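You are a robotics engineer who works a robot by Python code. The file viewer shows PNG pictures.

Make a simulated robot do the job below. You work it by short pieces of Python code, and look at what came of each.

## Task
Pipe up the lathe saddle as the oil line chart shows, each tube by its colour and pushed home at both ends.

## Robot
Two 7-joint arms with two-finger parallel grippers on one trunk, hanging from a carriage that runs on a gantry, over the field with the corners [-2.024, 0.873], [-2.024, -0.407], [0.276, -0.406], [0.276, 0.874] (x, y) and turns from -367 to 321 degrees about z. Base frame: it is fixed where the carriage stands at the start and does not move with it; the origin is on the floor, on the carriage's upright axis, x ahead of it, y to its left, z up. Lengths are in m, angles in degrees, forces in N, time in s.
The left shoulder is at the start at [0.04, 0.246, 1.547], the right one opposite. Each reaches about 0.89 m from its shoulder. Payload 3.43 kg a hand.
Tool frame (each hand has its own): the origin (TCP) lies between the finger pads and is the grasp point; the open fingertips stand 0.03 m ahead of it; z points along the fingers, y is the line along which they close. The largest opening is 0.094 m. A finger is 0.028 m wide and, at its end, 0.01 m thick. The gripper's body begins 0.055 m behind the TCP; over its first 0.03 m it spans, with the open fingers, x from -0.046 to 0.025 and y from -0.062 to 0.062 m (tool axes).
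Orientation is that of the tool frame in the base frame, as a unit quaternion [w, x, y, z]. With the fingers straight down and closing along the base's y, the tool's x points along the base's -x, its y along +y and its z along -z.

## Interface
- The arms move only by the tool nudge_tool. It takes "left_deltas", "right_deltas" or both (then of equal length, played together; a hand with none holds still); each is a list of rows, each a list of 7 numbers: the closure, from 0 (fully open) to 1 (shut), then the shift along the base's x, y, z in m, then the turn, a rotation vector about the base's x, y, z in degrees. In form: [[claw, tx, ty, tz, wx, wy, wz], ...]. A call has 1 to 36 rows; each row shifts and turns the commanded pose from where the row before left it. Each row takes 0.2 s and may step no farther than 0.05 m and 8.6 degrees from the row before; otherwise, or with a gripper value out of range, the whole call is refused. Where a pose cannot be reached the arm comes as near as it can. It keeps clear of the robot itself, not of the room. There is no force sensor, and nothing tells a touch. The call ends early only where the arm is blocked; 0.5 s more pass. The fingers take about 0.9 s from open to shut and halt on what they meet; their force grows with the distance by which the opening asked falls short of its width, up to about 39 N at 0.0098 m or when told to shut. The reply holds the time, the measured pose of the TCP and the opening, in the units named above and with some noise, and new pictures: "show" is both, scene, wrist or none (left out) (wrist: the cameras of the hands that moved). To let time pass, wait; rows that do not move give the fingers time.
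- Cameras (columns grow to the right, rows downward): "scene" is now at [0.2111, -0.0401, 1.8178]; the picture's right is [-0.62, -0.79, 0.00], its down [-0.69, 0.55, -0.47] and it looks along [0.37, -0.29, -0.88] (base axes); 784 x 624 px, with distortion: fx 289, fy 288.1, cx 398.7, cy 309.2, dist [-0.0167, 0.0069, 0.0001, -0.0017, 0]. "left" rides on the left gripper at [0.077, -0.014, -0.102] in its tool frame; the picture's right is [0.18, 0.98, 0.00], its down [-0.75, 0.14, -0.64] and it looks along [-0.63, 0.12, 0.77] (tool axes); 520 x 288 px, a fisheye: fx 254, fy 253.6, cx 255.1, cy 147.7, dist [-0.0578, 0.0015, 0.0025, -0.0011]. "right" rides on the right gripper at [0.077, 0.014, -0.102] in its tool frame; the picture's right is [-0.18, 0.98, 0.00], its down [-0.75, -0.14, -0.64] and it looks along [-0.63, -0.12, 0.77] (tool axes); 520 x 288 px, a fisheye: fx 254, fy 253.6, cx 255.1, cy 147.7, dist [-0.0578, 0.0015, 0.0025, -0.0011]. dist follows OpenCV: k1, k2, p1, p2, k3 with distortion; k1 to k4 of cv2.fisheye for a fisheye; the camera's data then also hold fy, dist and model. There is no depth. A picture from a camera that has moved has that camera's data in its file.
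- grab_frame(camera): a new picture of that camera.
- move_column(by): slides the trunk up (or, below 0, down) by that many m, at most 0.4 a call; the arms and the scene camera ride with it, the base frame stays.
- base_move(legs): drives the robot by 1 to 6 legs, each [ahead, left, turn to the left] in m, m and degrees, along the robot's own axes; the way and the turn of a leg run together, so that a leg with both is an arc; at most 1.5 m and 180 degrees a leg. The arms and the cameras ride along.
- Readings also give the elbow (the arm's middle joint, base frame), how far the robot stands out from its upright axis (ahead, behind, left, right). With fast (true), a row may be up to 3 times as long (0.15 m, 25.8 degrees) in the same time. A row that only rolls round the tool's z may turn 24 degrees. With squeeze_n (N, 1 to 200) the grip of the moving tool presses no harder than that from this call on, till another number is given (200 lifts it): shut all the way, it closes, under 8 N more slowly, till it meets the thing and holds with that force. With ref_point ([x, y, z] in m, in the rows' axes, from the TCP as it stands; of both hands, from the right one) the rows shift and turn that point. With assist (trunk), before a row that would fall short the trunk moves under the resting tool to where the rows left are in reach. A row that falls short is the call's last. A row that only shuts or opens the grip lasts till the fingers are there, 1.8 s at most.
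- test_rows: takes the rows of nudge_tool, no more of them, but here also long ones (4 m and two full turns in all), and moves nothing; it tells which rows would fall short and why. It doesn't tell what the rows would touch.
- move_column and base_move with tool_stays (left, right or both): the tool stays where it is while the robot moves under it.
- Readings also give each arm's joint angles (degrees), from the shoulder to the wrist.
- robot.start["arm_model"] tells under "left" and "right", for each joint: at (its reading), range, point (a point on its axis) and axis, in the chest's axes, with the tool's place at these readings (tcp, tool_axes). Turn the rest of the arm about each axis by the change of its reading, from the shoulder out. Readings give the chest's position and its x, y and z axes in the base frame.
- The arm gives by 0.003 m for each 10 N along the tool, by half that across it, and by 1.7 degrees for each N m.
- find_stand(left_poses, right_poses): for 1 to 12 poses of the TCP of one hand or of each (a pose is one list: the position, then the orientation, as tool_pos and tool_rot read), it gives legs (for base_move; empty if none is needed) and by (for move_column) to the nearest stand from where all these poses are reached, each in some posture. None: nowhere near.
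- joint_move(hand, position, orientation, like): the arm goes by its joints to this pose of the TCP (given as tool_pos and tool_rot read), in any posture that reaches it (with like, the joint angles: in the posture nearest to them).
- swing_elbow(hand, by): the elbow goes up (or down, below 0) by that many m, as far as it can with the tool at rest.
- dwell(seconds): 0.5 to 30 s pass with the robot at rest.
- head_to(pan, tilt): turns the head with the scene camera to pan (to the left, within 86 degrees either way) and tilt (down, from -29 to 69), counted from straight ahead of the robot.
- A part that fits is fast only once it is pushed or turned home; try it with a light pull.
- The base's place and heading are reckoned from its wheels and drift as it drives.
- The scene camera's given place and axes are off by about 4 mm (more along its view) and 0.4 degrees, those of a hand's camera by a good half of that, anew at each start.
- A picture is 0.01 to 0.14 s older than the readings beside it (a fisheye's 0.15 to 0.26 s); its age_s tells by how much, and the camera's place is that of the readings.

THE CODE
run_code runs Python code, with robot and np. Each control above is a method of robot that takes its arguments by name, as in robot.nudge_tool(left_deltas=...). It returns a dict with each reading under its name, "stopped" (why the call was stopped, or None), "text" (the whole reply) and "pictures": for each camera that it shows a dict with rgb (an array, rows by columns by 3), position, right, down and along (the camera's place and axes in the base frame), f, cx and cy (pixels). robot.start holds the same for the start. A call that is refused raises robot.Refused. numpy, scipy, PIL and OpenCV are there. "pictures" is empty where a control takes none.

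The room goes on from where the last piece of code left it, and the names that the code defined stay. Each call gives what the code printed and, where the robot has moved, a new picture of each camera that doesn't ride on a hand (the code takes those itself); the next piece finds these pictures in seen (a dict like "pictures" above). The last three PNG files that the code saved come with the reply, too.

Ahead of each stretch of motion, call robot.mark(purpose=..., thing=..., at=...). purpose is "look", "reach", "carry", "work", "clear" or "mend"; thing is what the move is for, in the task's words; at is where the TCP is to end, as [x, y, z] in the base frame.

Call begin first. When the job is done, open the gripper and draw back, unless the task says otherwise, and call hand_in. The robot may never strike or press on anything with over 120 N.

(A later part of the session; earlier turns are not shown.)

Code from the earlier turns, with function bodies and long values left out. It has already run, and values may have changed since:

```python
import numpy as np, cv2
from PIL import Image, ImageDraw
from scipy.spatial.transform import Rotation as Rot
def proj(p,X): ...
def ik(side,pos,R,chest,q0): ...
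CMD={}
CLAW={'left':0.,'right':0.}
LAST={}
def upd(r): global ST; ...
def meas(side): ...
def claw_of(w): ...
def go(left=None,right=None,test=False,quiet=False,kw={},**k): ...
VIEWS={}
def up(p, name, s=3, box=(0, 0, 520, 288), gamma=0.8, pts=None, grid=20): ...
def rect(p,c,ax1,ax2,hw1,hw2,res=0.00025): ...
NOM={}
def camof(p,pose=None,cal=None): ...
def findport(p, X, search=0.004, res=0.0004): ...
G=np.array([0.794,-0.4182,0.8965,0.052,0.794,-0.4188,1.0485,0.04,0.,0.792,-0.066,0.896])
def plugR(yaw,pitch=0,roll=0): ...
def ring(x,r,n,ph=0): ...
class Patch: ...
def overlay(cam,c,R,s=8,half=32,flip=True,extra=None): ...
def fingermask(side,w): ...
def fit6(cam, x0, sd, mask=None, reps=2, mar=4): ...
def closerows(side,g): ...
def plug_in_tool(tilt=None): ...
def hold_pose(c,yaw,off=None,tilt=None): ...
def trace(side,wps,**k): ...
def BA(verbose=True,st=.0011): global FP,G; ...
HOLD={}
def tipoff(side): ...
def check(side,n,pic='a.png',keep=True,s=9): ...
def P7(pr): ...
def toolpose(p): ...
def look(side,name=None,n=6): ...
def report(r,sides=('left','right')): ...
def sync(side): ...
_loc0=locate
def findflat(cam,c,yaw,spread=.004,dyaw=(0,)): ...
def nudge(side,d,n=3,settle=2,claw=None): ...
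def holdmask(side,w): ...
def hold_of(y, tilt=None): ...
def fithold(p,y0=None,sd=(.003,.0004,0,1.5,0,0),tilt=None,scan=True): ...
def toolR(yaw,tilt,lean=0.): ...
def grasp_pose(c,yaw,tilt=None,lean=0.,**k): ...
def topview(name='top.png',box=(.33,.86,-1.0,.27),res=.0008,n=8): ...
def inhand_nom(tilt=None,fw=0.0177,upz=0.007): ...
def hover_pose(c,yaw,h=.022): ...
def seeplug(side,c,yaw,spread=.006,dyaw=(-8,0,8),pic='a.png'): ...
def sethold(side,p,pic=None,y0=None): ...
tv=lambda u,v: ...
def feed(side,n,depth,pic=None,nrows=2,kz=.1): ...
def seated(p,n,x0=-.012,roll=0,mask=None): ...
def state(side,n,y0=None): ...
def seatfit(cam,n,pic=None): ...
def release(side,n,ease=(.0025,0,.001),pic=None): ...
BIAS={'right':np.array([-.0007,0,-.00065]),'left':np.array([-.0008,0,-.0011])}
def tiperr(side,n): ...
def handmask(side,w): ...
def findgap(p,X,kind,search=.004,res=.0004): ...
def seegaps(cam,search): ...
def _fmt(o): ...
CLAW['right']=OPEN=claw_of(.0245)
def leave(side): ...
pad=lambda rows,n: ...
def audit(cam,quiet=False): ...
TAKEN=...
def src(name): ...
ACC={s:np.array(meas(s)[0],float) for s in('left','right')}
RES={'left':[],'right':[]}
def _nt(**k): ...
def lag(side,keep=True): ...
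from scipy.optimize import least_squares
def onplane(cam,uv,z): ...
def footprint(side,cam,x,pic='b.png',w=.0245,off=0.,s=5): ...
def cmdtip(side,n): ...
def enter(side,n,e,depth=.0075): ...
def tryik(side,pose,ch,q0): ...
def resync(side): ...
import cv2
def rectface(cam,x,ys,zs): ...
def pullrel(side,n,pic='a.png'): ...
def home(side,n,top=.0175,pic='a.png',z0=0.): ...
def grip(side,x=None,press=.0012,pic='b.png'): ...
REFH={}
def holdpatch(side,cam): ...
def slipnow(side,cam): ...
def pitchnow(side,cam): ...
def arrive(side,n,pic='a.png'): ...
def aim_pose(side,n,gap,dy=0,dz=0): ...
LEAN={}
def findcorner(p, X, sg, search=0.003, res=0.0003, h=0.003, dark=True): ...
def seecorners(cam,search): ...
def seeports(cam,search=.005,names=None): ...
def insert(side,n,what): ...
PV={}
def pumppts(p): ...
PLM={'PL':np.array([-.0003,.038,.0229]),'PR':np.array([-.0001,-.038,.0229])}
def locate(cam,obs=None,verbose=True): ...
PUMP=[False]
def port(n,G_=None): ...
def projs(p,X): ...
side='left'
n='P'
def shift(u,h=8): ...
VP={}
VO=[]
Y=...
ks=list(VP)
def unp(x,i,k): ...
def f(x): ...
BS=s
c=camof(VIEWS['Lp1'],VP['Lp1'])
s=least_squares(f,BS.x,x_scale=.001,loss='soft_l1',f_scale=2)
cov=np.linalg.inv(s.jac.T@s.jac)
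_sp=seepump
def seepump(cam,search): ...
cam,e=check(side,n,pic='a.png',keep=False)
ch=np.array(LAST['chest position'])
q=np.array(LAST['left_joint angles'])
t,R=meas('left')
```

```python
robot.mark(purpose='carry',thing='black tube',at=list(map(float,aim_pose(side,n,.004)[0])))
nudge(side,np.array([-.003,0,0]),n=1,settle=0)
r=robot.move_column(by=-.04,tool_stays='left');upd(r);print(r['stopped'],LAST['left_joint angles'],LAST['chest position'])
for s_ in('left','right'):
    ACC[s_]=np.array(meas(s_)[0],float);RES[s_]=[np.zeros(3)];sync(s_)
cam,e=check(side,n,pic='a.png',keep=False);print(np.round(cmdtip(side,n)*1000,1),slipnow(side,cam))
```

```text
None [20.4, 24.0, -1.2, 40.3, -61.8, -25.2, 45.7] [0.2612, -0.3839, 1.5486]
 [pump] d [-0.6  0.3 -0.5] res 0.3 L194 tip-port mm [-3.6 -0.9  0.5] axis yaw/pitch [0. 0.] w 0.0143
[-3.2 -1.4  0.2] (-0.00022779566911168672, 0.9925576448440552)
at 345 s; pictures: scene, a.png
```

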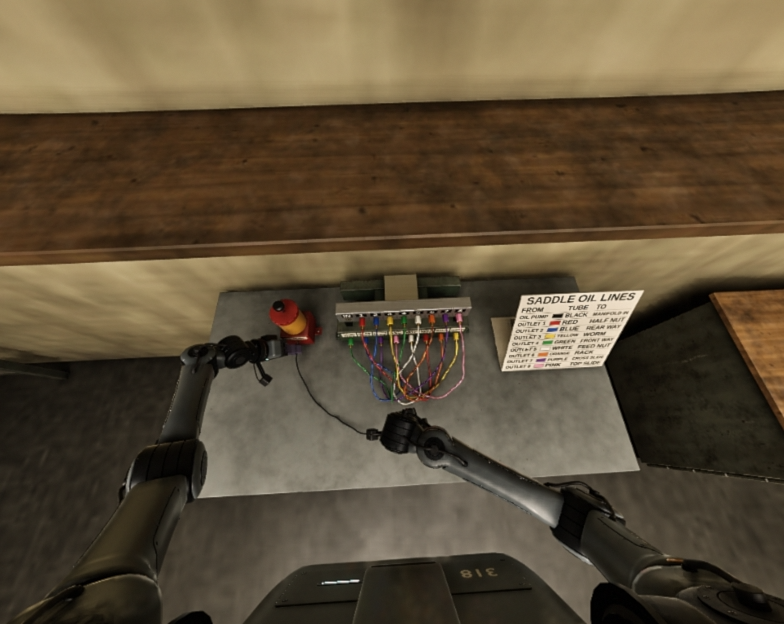

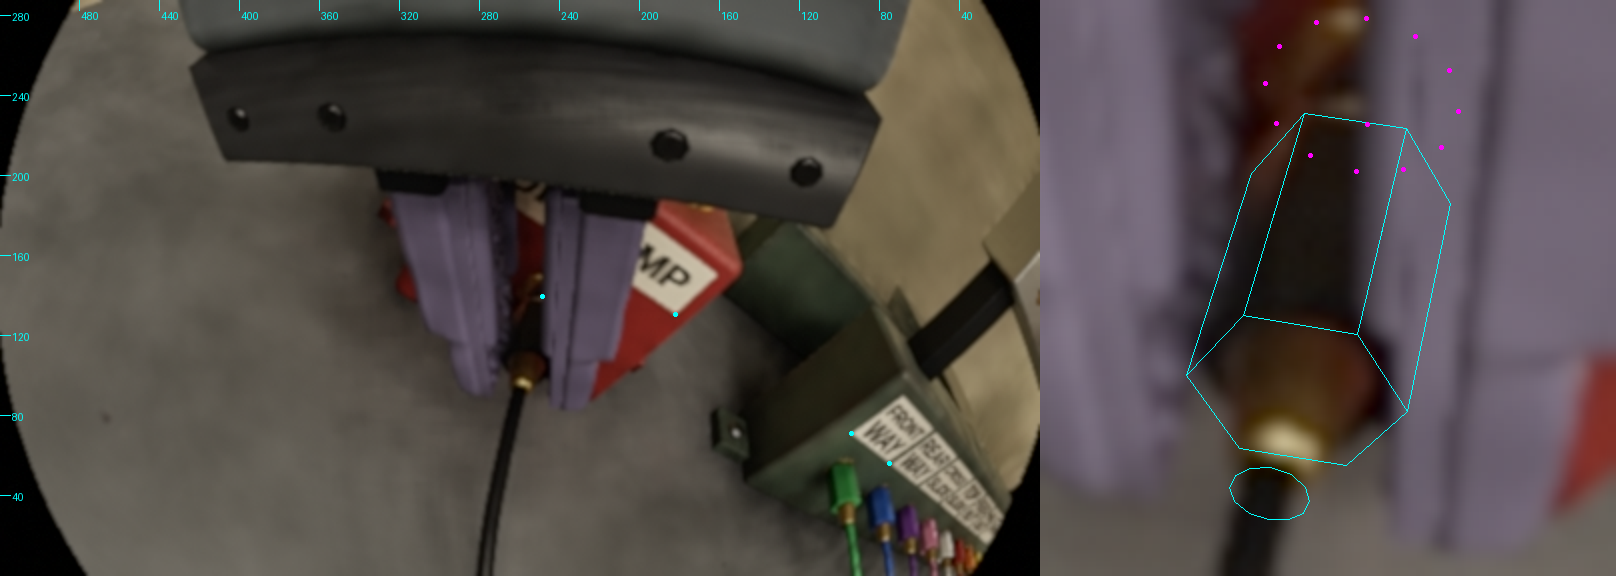

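```python
robot.mark(purpose='work',thing='black tube into oil pump',at=list(map(float,aim_pose(side,n,-.008)[0])))
tgt=np.array([-.0003,-.0002])
nudge(side,np.array([.0035,.0008,-.0008]),n=2,settle=2)
cam,e=check(side,n,pic='a.png',keep=False);print(np.round(cmdtip(side,n)*1000,1),slipnow(side,cam))
if np.abs(e[1:]-tgt).max()<.0007:
    nudge(side,np.r_[.0052,-(e[1:]-tgt)*.6],n=2,settle=2)
    cam,e=check(side,n,pic='a.png',keep=False);print(np.round(cmdtip(side,n)*1000,1),slipnow(side,cam))
```

```text
[pump] d [-0.5  0.  -0.2] res 0.3 L195 tip-port mm [-1.7 -0.3  0.2] axis yaw/pitch [-0.1  0.2] w 0.0143
[ 0.4 -0.7 -0.4] (-0.00022779566911168672, 0.9852770566940308)
 [pump] d [ 0.2  0.6 -0.6] res 0.3 L196 tip-port mm [ 0.9 -0.5  0. ] axis yaw/pitch [-0.3 -0. ] w 0.0143
[ 5.4 -0.9 -0.8] (-0.00040775533426002915, 0.9615861773490906)
at 347 s; pictures: scene, a.png
```

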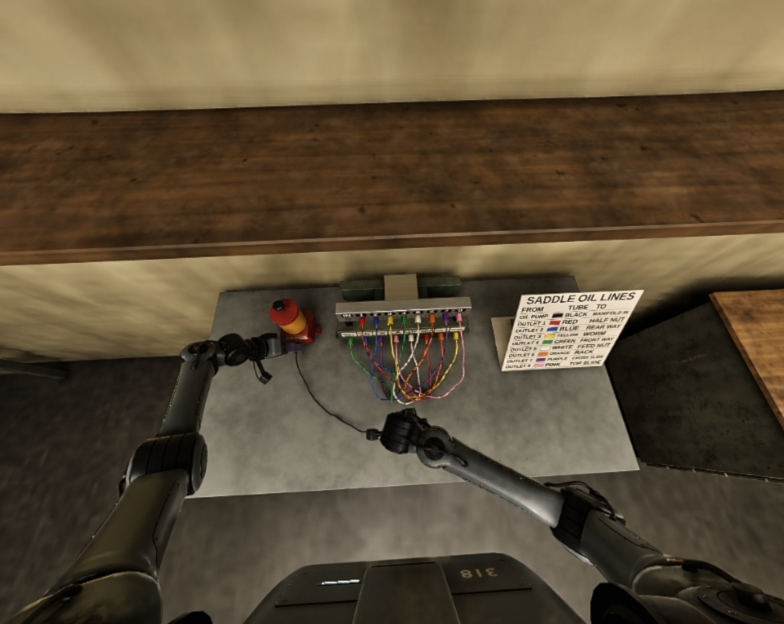

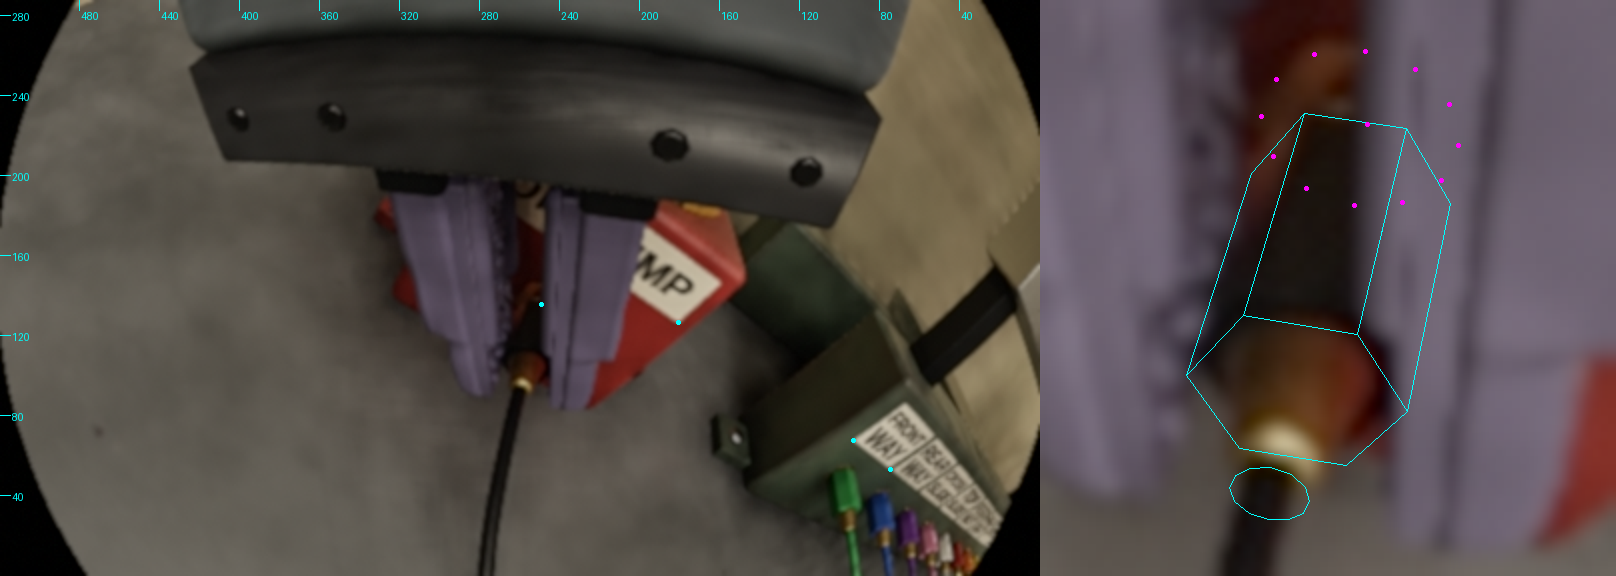

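```python
UPT=np.array([0,.5,.866])
nudge(side,np.array([.004,0,0])+.0013*UPT,n=1,settle=2)
cam,e=check(side,n,pic='a.png',keep=False);print(np.round(cmdtip(side,n)*1000,1),slipnow(side,cam))
```

```text
[pump] d [-0.1 -0.8 -0.4] res 0.3 L197 tip-port mm [ 2.5 -0.4  0.3] axis yaw/pitch [-0.4 -0.4] w 0.0143
[ 9.3 -0.3  0.1] (-0.00022779566911168672, 0.9463887810707092)
at 348 s; pictures: scene, a.png
```

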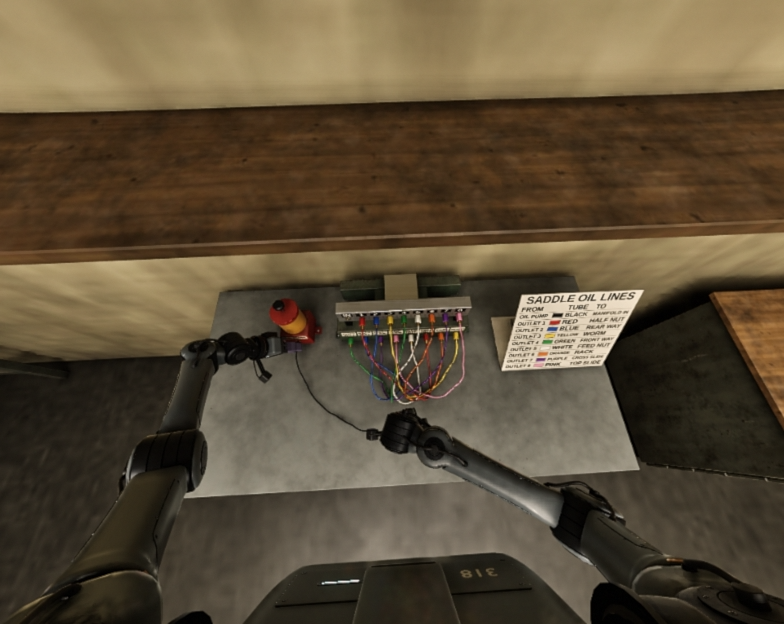

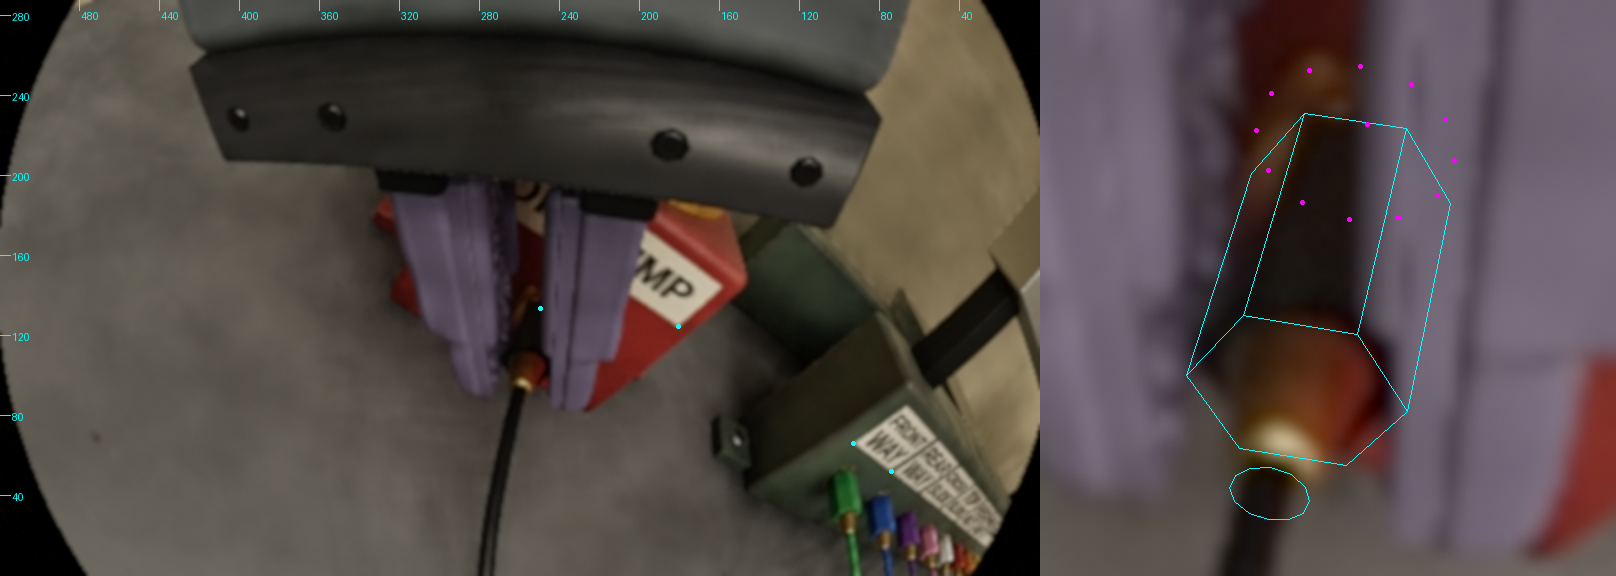

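```python
nudge(side,np.array([.0092,0,0])+.0026*UPT,n=3,settle=2)
cam,e=check(side,n,pic='a.png',keep=False);print(np.round(cmdtip(side,n)*1000,1),slipnow(side,cam));d0=e[0]
assert d0>.005
nudge(side,np.array([.003,0,0])+.0012*UPT,n=1,settle=2)
cam,e=check(side,n,pic='a.png',keep=False);print(np.round(cmdtip(side,n)*1000,1),slipnow(side,cam))
```

```text
[pump] d [-0.1  0.1 -0.4] res 0.4 L198 tip-port mm [ 7.2 -0.6 -0.1] axis yaw/pitch [-0.7 -0.9] w 0.0143
[18.2  0.8  2.1] (-0.00022779566911168672, 0.9048296213150024)
 [pump] d [-0.1  0.1 -0.6] res 0.3 L199 tip-port mm [ 7.3 -0.7 -0.2] axis yaw/pitch [-0.9 -1.1] w 0.0143
[21.   1.3  3.1] (-0.00022779566911168672, 0.900758683681488)
at 349 s; pictures: scene, a.png
```

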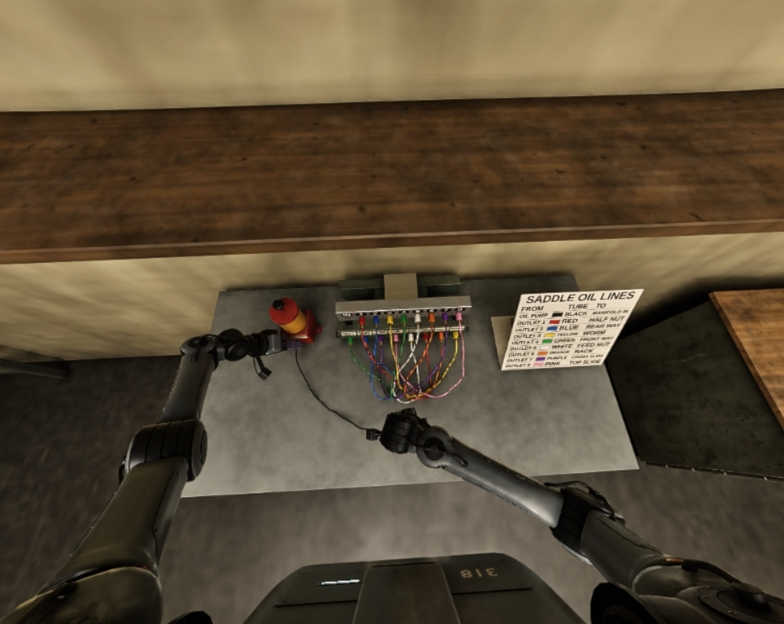

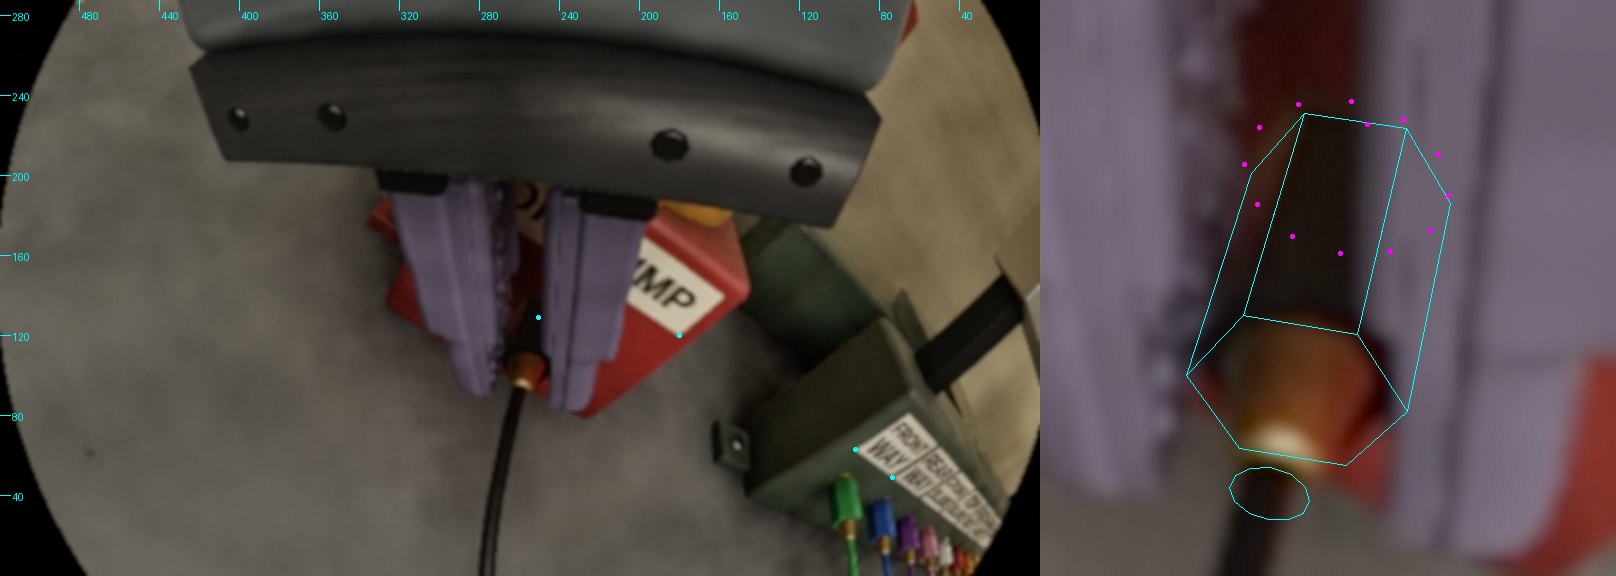

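```python
d0=e[0];d=np.array([d0-.0024,e[1]-.0001,e[2]-.0003])-cmdtip(side,n);print(np.round(d*1000,1))
nudge(side,d,n=3,settle=2)
cam,e=check(side,n,pic='a.png',keep=False);print('moved',round((e[0]-d0)*1000,1),np.round(cmdtip(side,n)*1000,1),slipnow(side,cam))
assert e[0]>d0-.0007
c=claw_of(.024);r=robot.nudge_tool(left_deltas=[[1.,.0012,.0003,.0005,0,0,0],[c,0,0,0,0,0,0],[c,0,0,0,0,0,0]]);upd(r);CLAW[side]=OPEN;TAKEN.add('P')
cam,e=check(side,n,pic=None,keep=False);m=handmask('left',cam['w'])
x_,e_=fit6(cam,np.r_[port(n)+[-.0112,0,0],0,0,-30],[.003,.0004,.0004,0,0,10],m,reps=3);print(np.round((x_[:3]-port(n))*1000,2),x_[3:],e_)
Image.fromarray(np.hstack([np.array(up(cam,None,s=2,grid=40)),overlay(cam,x_[:3],plugR(*x_[3:]),s=8,half=36,extra=port(n)+ring(0,.008,12))])).save('a.png')
```

```text
[-16.1  -2.1  -3.6]
 [pump] d [ 0.2 -0.1  0.3] res 0.3 L200 tip-port mm [ 7.3 -0.7 -0.1] axis yaw/pitch [0.1 0.1] w 0.0143
moved -0.1 [ 5.6 -0.1  0. ] (-0.00040775533426002915, 0.8938188552856445)
 [pump] d [ 0.1  0.8 -0.7] res 0.4 L201 tip-port mm [6.1 0.9 0.9] axis yaw/pitch [0.2 0.2] w 0.0243
[-10.91   0.17   1.02] [  0.       0.     -24.8425] 4.003751473503705
at 352 s; pictures: scene, a.png
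```

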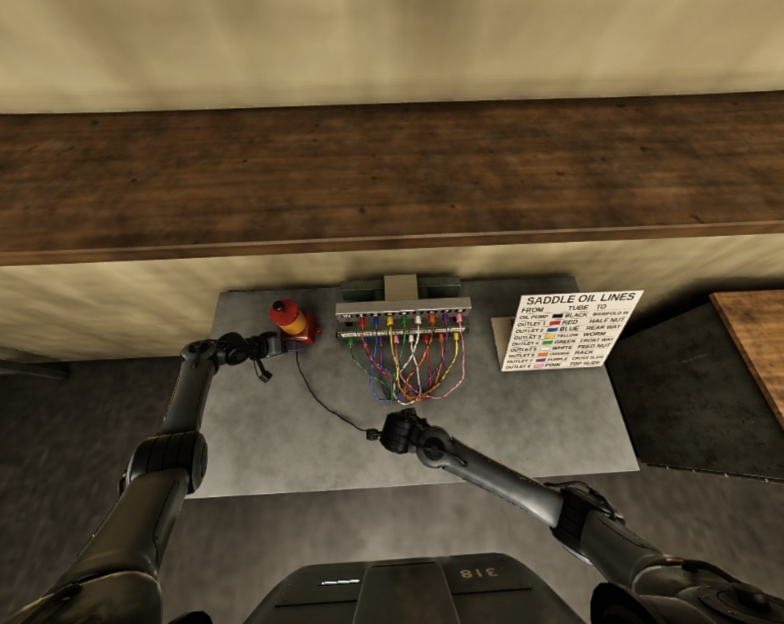

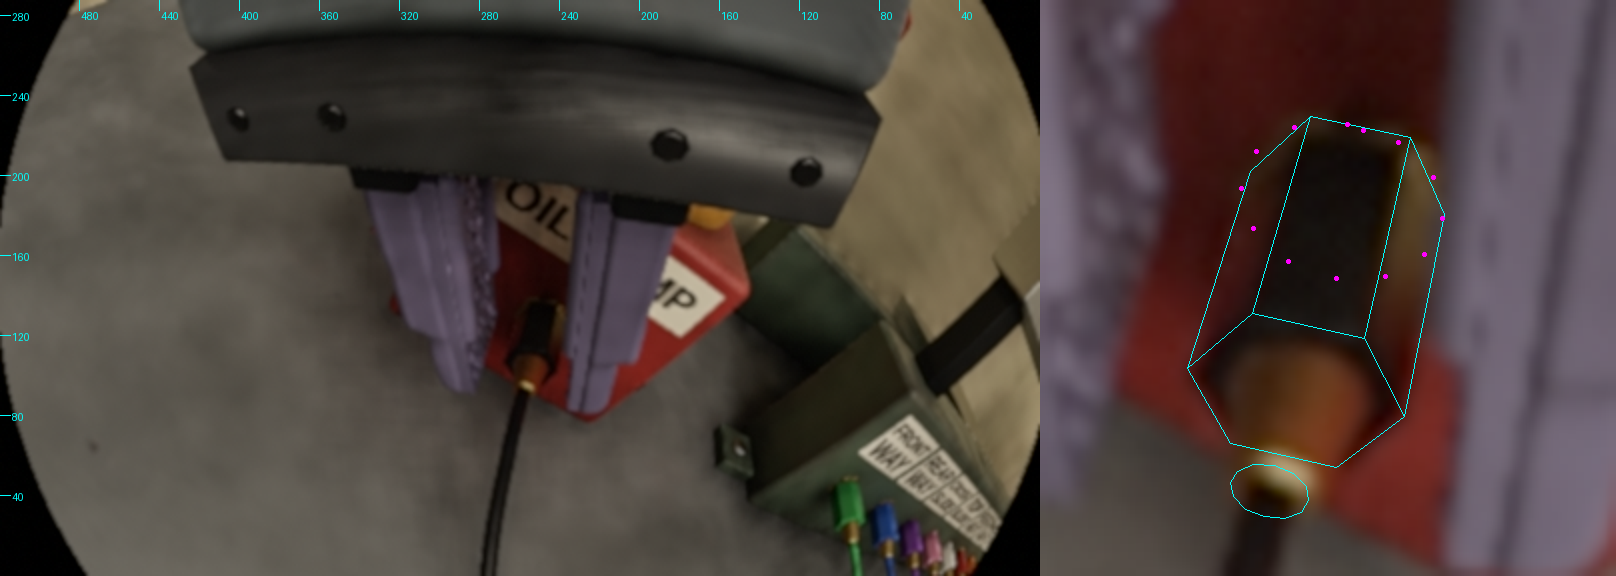

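```python
PUMP[0]=False;side='right';n='M0';sync('left');sync('right');resync('left');resync('right')
t,R=CMD['left']
WL=[(t+np.array([-.02,0,0])+.026*UPT,R,OPEN),grasp_pose((.68,.0,.985),-4,lean=0.),(*grasp_pose((.59,.05,1.02),-15),claw_of(.06))]
WR=[grasp_pose((.52,-.385,1.02),-58),grasp_pose((.595,-.295,1.08),-27),grasp_pose((.695,-.26,1.08),-6),aim_pose(side,n,.03,dz=.016),aim_pose(side,n,.008)]
go(left=WL,right=WR+[aim_pose(side,n,-.021,dz=.005)],step=.033,test=True)
q=np.array(LAST['right_joint angles']);print(q);ch=np.array(LAST['chest position'])
for w in WR+[aim_pose(side,n,-.02)]:
    o=ik('right',w[0],w[1],ch,q);q=o[0];print(np.round(q),round(float(o[1]),3))
```

```text
16 rows: right hand would fall short: row 12, 13, 14, 15, 16 (row 12: the arm would meet the robot's body; short by 0.009 m and 2.0 degrees; another posture of the arm reaches the last pose; with assist the robot looks for a place from which the rows are in reach)
[  0.7  16.8 -61.5  99.9  -6.2 -96.5 144.1]
[  12.   13.  -76.  105.   18. -106.  115.] 0.003
[  18.    0.  -70.   98.   12. -106.   84.] 0.0
[ 21.  -9. -57.  82.   7. -95.  56.] 0.0
[ 27. -12. -47.  69. -23. -87.  71.] 0.001
[ 33. -13. -47.  60. -34. -80.  82.] 0.004
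[ 40. -14. -48.  50. -39. -74.  87.] 0.0
at 352 s; pictures: scene
```

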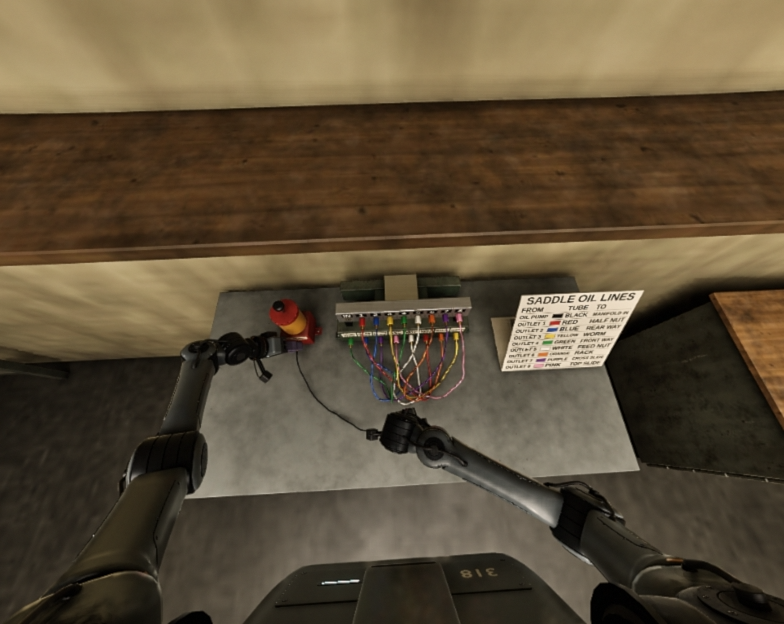

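```python
print(src('toolR'))
for ln in(6,9,12,15):
    LEAN['M0']=ln;R_=Rot.from_euler('x',ln,degrees=True).as_matrix();lp=lambda p,yaw,k:(lambda g:(np.array(p)+Rot.from_euler('x',ln*k,degrees=True).as_matrix()@(g[0]-p),Rot.from_euler('x',ln*k,degrees=True).as_matrix()@g[1]))(grasp_pose(p,yaw))
    WR=[lp((.52,-.385,1.02),-58,.4),lp((.595,-.295,1.08),-27,.9),lp((.695,-.26,1.08),-6,1),aim_pose(side,n,.03,dz=.016),aim_pose(side,n,.008)]
    print(ln,np.round(WR[-1][1][:,2],2),end=' ');go(left=WL,right=WR+[aim_pose(side,n,-.021,dz=.005),aim_pose(side,n,-.021,dz=.005,dy=.01)],step=.033,test=True)
```

```text
None
6 [ 0.24  0.1  -0.96] 16 rows: right hand would fall short: row 12 (row 12: the arm would meet the robot's body; short by 0.026 m and 4.0 degrees; another posture of the arm reaches the last pose; with assist the robot looks for a place from which the rows are in reach)
9 [ 0.24  0.15 -0.96] 16 rows: right hand would fall short: row 12, 13, 14, 15, 16 (row 12: the arm would meet the robot's body; short by 0.01 m and 2.0 degrees; another posture of the arm reaches the last pose; with assist the robot looks for a place from which the rows are in reach)
12 [ 0.24  0.2  -0.95] 16 rows: every row is in reach
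15 [ 0.24  0.25 -0.94] 16 rows: every row is in reach
at 352 s; pictures: scene
```

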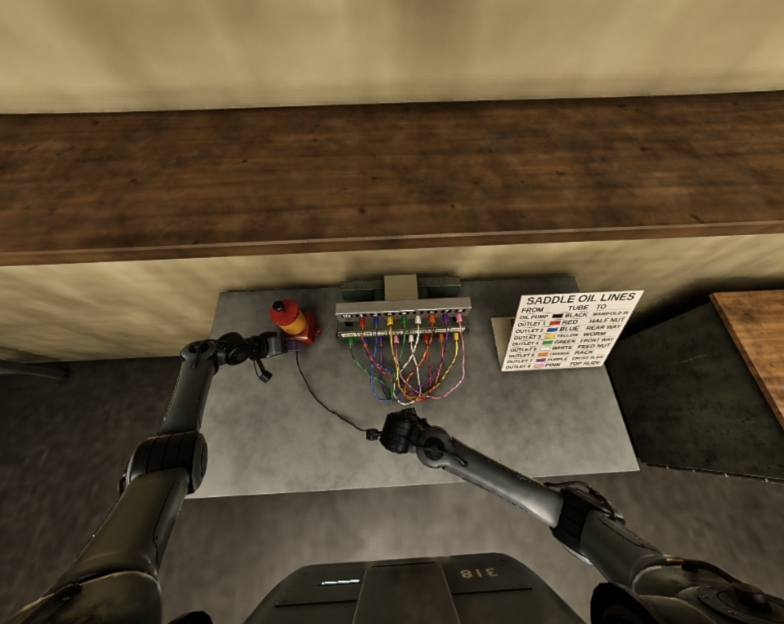

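```python
ln=13;LEAN['M0']=ln
WR=[lp((.52,-.385,1.02),-58,.4),lp((.595,-.295,1.08),-27,.9),lp((.695,-.26,1.08),-6,1),aim_pose(side,n,.032,dz=.016),aim_pose(side,n,.009)]
robot.mark(purpose='carry',thing='black tube',at=list(map(float,WR[-1][0])))
r=go(left=WL,right=WR,step=.03,settle=2)
lag('right');lag('left');cam=arrive(side,n);audit(cam);S=topview()
print(robot.test_rows(right_deltas=[[1.,.011,0,.002,0,0,0]]*3)['text'])
```

```text
left t 356.1 pos [0.5782 0.0535 1.0461] err mm [-0.3  0.4  0.6] rot [-0.2  0.5  0. ] w 0.0597 q [-24, 42, 16, 107, -72, -40, 62]
right t 356.1 pos [ 0.7558 -0.2621  1.0684] err mm [0.5 0.1 0.7] rot [ 0.3 -0.   0.2] w 0.0143 q [27, -9, -40, 69, -38, -71, 82]
   lag right [0.5 0.1 0.7] mean [0.3 0.  0.4] 2
   lag left [-0.3  0.4  0.6] mean [-0.2  0.2  0.3] 2
 [N4] d [ 0.3 -0.5  1.5] res 0.0 Traceback (most recent call last):
  File "code181", line 5, in <module>
    lag('right');lag('left');cam=arrive(side,n);audit(cam);S=topview()
                                 ~~~~~~^^^^^^^^
  File "code79", line 11, in locate
    assert len(o)>=3
           ^^^^^^^^^
AssertionError
at 356 s; pictures: scene
```

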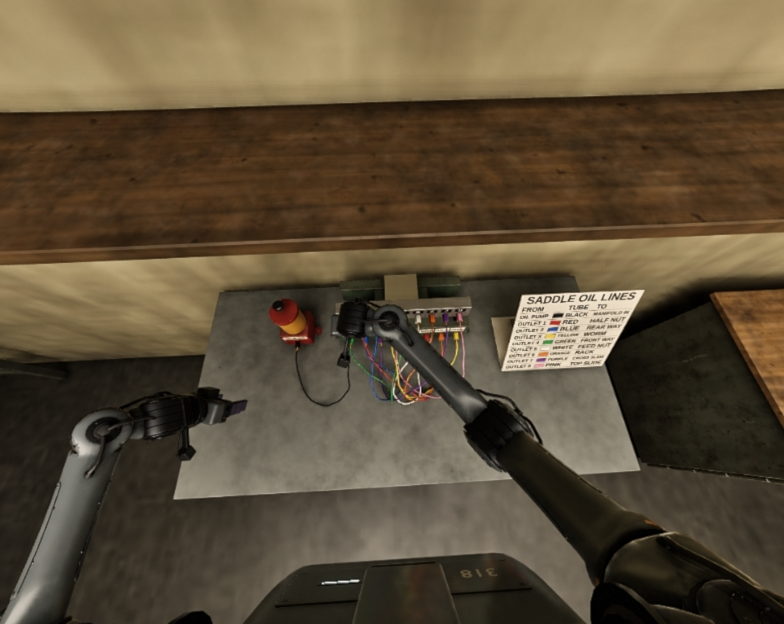

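```python
cam=look('right','Rm0',12);names=['M0']+['N%d'%i for i in range(8)]+['L%d'%i for i in range(4)]+['R%d'%i for i in range(4)]+['G0','G1','G2','Q0']
up(cam,'a.png',pts=[proj(cam,port(k)) for k in names])
```

```text
at 356 s; pictures: a.png
```

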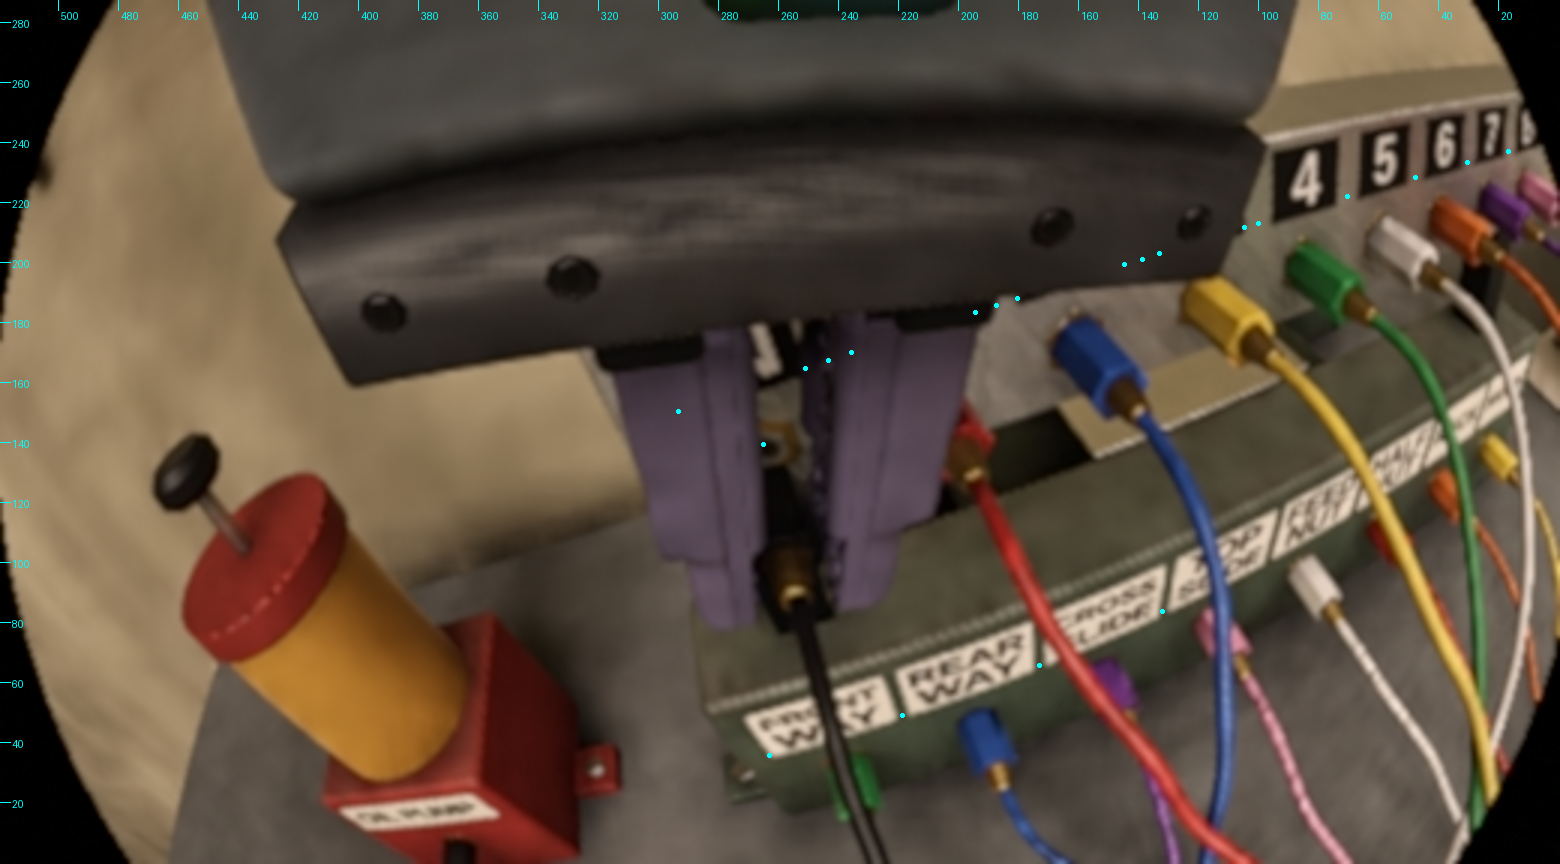

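```python
def findlm(c,nm,search=.003):
    X=port(nm)
    if nm[0] in'GN': return findgap(c,X,nm[0],search=search)
    if nm[0] in'LR': return findcorner(c,X,1 if nm[0]=='L' else -1,search=search)
    return findcorner(c,X,-1 if nm=='PR' else 1,search=search,dark=False)
cand=['Q0','G0','G1','G2','L4','R4','N4','N5','L5','R5']
CAL={k:[] for k in cand}
for k in['R141','R142','R143','R144','R145','R148','R149']:
    c=camof(VIEWS[k],VIEWS[k]['tp']);out=[]
    for nm in cand:
        Y,u,s=findlm(c,nm)
        if s>.9: CAL[nm].append(Y-port(nm))
for nm in cand: print(nm,len(CAL[nm]),np.round(np.median(CAL[nm],0)[1:]*1000,2) if CAL[nm] else None,np.round(np.std(CAL[nm],0)[1:]*1000,2) if CAL[nm] else None,'| now',*[(np.round((Y-port(nm))[1:]*1000,2),round(s,2)) for Y,u,s in[findlm(cam,nm,.004)]])
Y,u,s=findport(cam,port('M0'),search=.003);print('M0',np.round((Y-port('M0'))*1000,2),s)
```

```text
Traceback (most recent call last):
  File "code183", line 9, in <module>
    c=camof(VIEWS[k],VIEWS[k]['tp']);out=[]
KeyError: 'right'
at 356 s; pictures: none, as the robot has not moved
```

```python
print(src('camof'));import subprocess
print(subprocess.run('grep -n "CAL" lib*.py | cut -c1-260; ls',shell=True,capture_output=True,text=True).stdout)
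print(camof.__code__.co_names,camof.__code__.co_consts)
```

```text
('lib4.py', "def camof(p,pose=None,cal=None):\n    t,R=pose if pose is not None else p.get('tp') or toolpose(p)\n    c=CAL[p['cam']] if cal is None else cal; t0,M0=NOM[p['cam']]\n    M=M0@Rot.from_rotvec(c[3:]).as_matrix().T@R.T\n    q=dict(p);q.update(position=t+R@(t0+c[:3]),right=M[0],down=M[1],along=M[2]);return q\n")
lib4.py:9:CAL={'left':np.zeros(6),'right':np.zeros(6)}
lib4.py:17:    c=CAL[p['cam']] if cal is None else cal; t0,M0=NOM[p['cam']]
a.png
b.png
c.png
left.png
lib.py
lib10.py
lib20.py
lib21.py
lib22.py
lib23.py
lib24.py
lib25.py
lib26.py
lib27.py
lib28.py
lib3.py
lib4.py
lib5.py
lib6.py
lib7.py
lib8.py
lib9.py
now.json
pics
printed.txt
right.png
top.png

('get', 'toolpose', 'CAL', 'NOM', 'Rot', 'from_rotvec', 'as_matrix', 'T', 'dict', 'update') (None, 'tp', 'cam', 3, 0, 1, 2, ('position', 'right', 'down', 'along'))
at 356 s; pictures: none, as the robot has not moved
```

```python
def uncal(c):
    t,R=c['tp'];t0,M0=NOM[c['cam']];M=np.array([c['right'],c['down'],c['along']])
    return np.r_[R.T@(c['position']-t)-t0,Rot.from_matrix((M0.T@M@R).T).as_rotvec()]
np.set_printoptions(precision=6,suppress=True)
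for c_ in(cam,PV['R141'][0],PV['R21'][0],PV['L179'][0],PV['L132'][0]): print(c_['cam'],uncal(c_))
CAL={'right':uncal(cam),'left':uncal(PV['L179'][0])};np.set_printoptions(precision=4,suppress=True)
LOFF={k:[] for k in cand}
for k in['R141','R142','R143','R144','R145','R148','R149']:
    c=camof(VIEWS[k],VIEWS[k]['tp'])
    for nm in cand:
        Y,u,s=findlm(c,nm)
        if s>.9: LOFF[nm].append(Y-port(nm))
for nm in cand: print(nm,len(LOFF[nm]),np.round(np.median(LOFF[nm],0)[1:]*1000,2) if LOFF[nm] else None,np.round(np.std(LOFF[nm],0)[1:]*1000,2) if LOFF[nm] else None,'| now',*[(np.round((Y-port(nm))[1:]*1000,2),round(s,2)) for Y,u,s in[findlm(cam,nm,.004)]])
Y,u,s=findport(cam,port('M0'),search=.003);print('M0',np.round((Y-port('M0'))*1000,2),s)
```

```text
right [-0.002242 -0.00159  -0.000298  0.0018   -0.003507 -0.000081]
right [-0.002242 -0.00159  -0.000298  0.0018   -0.003507 -0.000081]
right [-0.002242 -0.00159  -0.000298  0.0018   -0.003507 -0.000081]
left [-0.00359  -0.00013   0.005395 -0.003512  0.004389 -0.004002]
left [-0.00359  -0.00013   0.005395 -0.003512  0.004389 -0.004002]
Q0 7 [-0.2  -0.97] [0.38 0.56] | now (array([-0.55, -2.43]), 0.99)
G0 7 [-0.15 -0.56] [0.24 0.59] | now (array([-0.07, -1.98]), 0.98)
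G1 0 None None | now (array([-0.21, -2.54]), 0.97)
G2 7 [-0.59 -0.91] [0.19 0.46] | now (array([-0.87, -2.73]), 0.98)
L4 7 [-0.03 -0.05] [0.06 0.07] | now (array([-0.07, -1.85]), 0.99)
R4 7 [ 0.1  -0.04] [0.07 0.06] | now (array([ 0.32, -1.76]), 0.99)
N4 7 [0.08 0.01] [0.1  0.03] | now (array([ 0.15, -1.86]), 0.99)
N5 7 [0.17 0.  ] [0.09 0.05] | now (array([-0.2 , -1.62]), 0.99)
L5 7 [-0.13 -0.2 ] [0.15 0.1 ] | now (array([-0.23, -2.05]), 1.0)
R5 7 [ 0.39 -0.14] [0.15 0.1 ] | now (array([-0.51, -1.7 ]), 0.99)
M0 [ 0.   -0.25 -1.23] 0.6876062750816345
at 356 s; pictures: none, as the robot has not moved
```

```python
code='''
_port4=globals().get('_port4',port)
XO={'X'+nm:port(nm)+np.median(LOFF[nm],0) for nm in['Q0','G0','G2','L4','R4','N4','N5','L5']}
def port(n,G_=None): return XO[n].copy() if n in XO else _port4(n,G_)
def locate(cam,obs=None,verbose=True):
    c=cam
    for search in(.005,.0025):
        o=[]
        for nm in XO:
            Y,u,s=findlm(c,nm[1:],search)
            if s>.93 and (search>.003 or np.abs(Y-XO[nm]).max()<.0015): o.append((nm,u,1.01 if nm[1] in'LRN' else .9))
        pose,_=_loc0(cam,o,False);c=camof(cam,pose)
    er=max(np.abs(proj(c,port(x[0]))-x[1]).max() for x in o)
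    if verbose: print(' [%s] d'%' '.join(x[0][1:] for x in o),np.round((pose[0]-cam['tp'][0])*1000,1),'res %.1f'%er,end=' ')
    assert len(o)>=4
    return pose,o
'''
open('lib29.py','w').write(code);_locateP=locate;exec(code)
cam=arrive(side,n);print(np.round(cmdtip(side,n)*1000,1))
a=rect(cam,port('M0'),(0,-1,0),(0,0,-1),.022,.022,.00008);a=np.clip(a,0,255).astype(np.uint8).copy();h=a.shape[0]//2
cv2.drawMarker(a,(h,h),(0,255,255),cv2.MARKER_CROSS,10);cv2.circle(a,(h,h),int(.0028/.00008),(0,255,255));cv2.circle(a,(h,h),int(.00825/.00008),(255,0,255))
c=camof(VIEWS['R141'],VIEWS['R141']['tp']);b=rect(c,port('M1'),(0,-1,0),(0,0,-1),.022,.022,.00008);b=np.clip(b,0,255).astype(np.uint8).copy()
cv2.drawMarker(b,(h,h),(0,255,255),cv2.MARKER_CROSS,10);cv2.circle(b,(h,h),int(.0028/.00008),(0,255,255));cv2.circle(b,(h,h),int(.00825/.00008),(255,0,255))
Image.fromarray(np.hstack([a,b])).save('b.png');print(robot.test_rows(right_deltas=[[1.,.011,0,.002,0,0,0]]*3)['text'])
```

```text
[Q0 G0 G2 L4 R4 N4 N5 L5] d [-0.1  0.   1.8] res 0.2 R203 tip-port mm [-8.8  0.7  2.5] axis yaw/pitch [ 0.3 -0. ] w 0.0143
hold fw/left mm [ 1.2 -0. ] yaw -0.6 fit 6.2 | with pitch: fw 0.0 pitch -4.2
tip-port [-9.   0.7  2.5]
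[-8.9  0.3  0.4]
every row is in reach
at 356 s; pictures: scene, a.png, b.png
```

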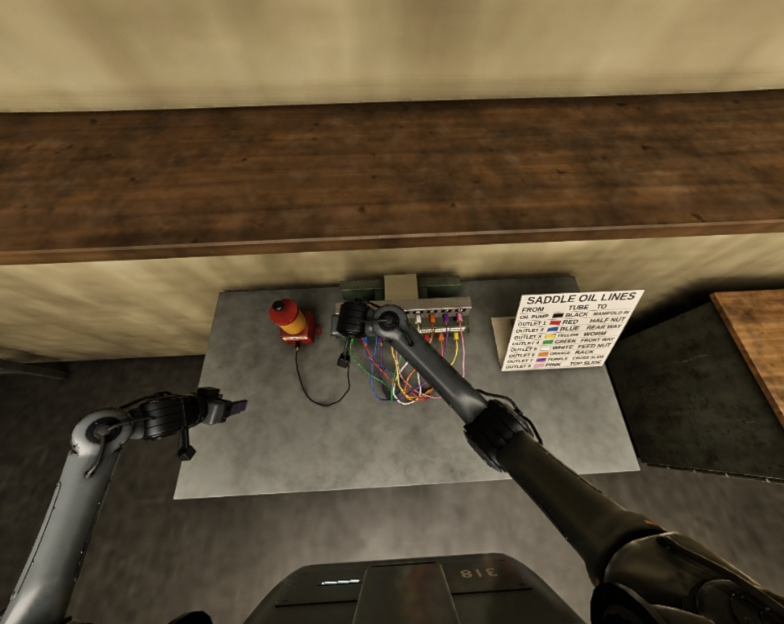

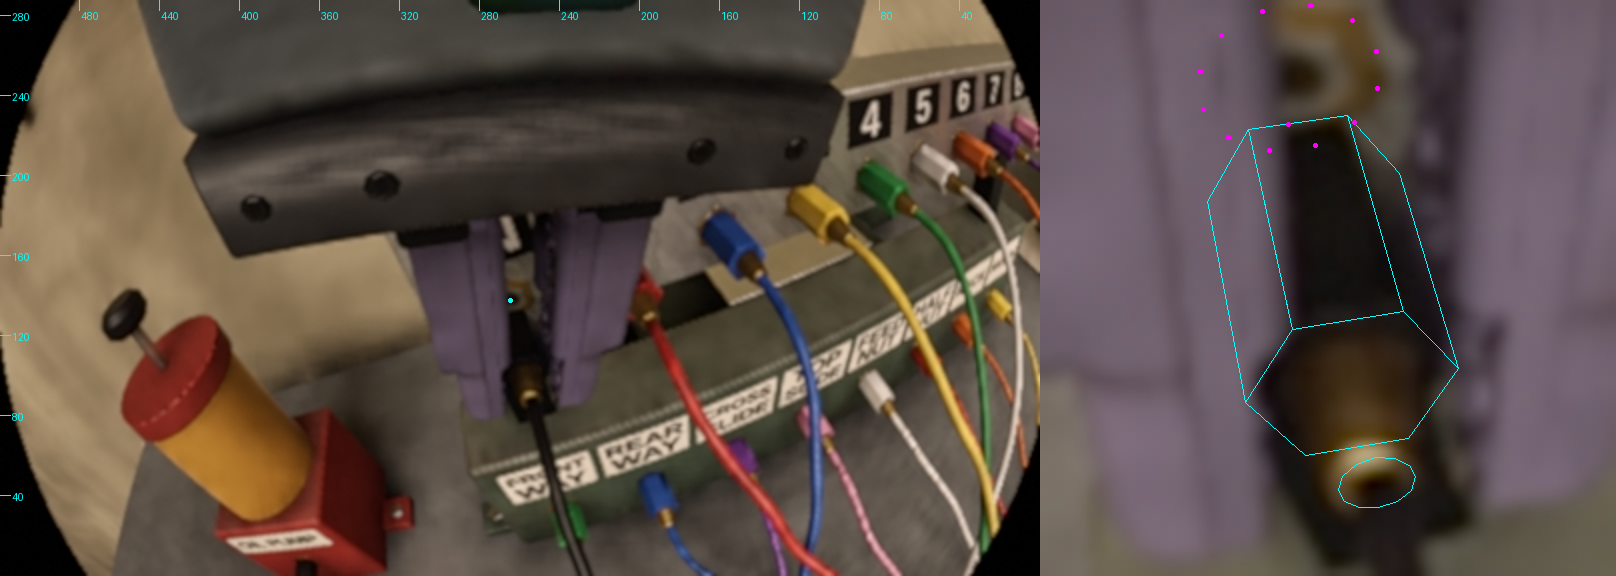

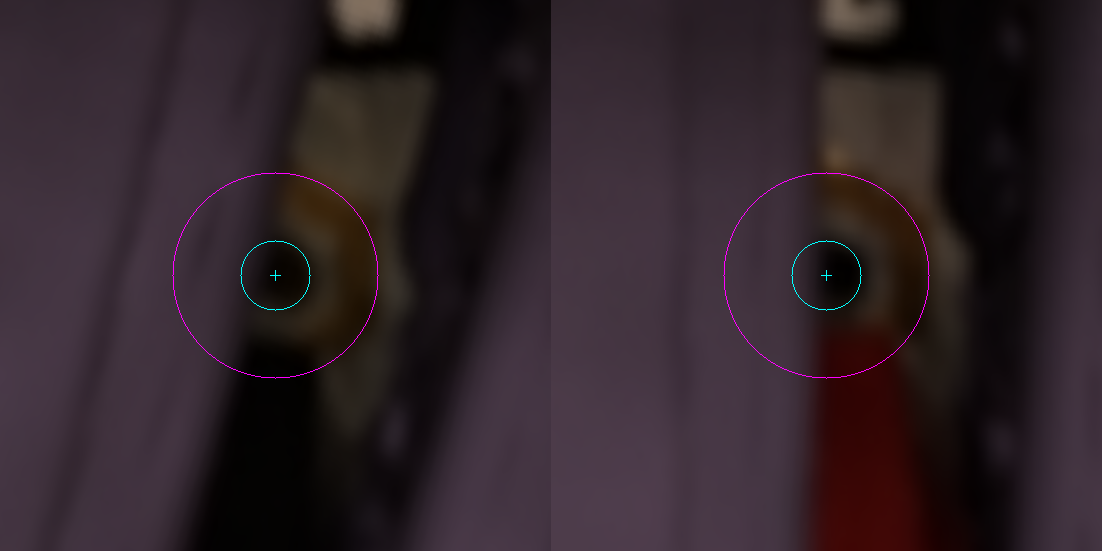

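```python
RES['right']=[v+[0,0,.0016] for v in RES['right']]
x=insert(side,n,'black tube into manifold IN')
```

```text
[Q0 G0 G2 L4 R4 N4 N5 L5] d [-0.6 -0.1 -0.6] res 0.2 R204 tip-port mm [-1.6 -0.3 -2.7] axis yaw/pitch [ 0.4 -0.1] w 0.0143
 [Q0 G0 G2 L4 R4 N4 N5 L5] d [-1.   0.2  0.9] res 0.2 R205 tip-port mm [-1.6 -0.1 -0.7] axis yaw/pitch [ 0.4 -0.3] w 0.0143
 [Q0 G0 G2 L4 R4 N4 N5 L5] d [-0.1  0.6  0.3] res 0.2 R206 tip-port mm [ 2.6 -0.1 -0.9] axis yaw/pitch [ 0.5 -0.6] w 0.0143
   pitch -1.1 slip -0.8
   cmd tip [7.3 0.1 3.1]
 [Q0 G0 G2 L4 R4 N4 N5 L5] d [-0.1  0.3 -0.1] res 0.3 R207 tip-port mm [ 8.2  0.3 -1.2] axis yaw/pitch [ 0.5 -1.4] w 0.0143
   pitch -2.5 slip -0.8
 [Q0 G0 G2 L4 R4 N4 N5 L5] d [-0.5  0.5  0.3] res 0.1 R208 tip-port mm [ 7.7  0.1 -0.5] axis yaw/pitch [ 0.7 -1.8] w 0.0143
   pitch -2.5 slip -0.8
 [Q0 G0 G2 L4 R4 N4 N5 L5] d [-0.5  0.5  0.3] res 0.1 R209 tip-port mm [ 7.7  0.1 -0.5] axis yaw/pitch [ 0.7 -1.8] w 0.0143
   back by [-14.7   0.   -5.7]
 [Q0 G0 G2 L4 R4 N4 N5 L5] d [-0.5  0.2  0.4] res 0.2 R210 tip-port mm [ 7.5  0.1 -0.6] axis yaw/pitch [ 0.1 -0.1] w 0.0143
   under light pull moved -0.1 cmd tip [ 6.  -0.1  0. ]
 [Q0 G0 G2 L4 R4 N4 N5 L5] d [-0.5  0.8  0.2] res 0.2 R211 tip-port mm [ 6.2 -0.1 -2. ] axis yaw/pitch [ 0.1 -0.1] w 0.0244
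seat M0 [-11.6    0.    -0.35] [-0.2  0.7  7.3] 3.47
   lag right [ 0.6 -0.2 -1. ] mean [ 0.4 -0.   1. ] 3
at 363 s; pictures: scene, a.png
```

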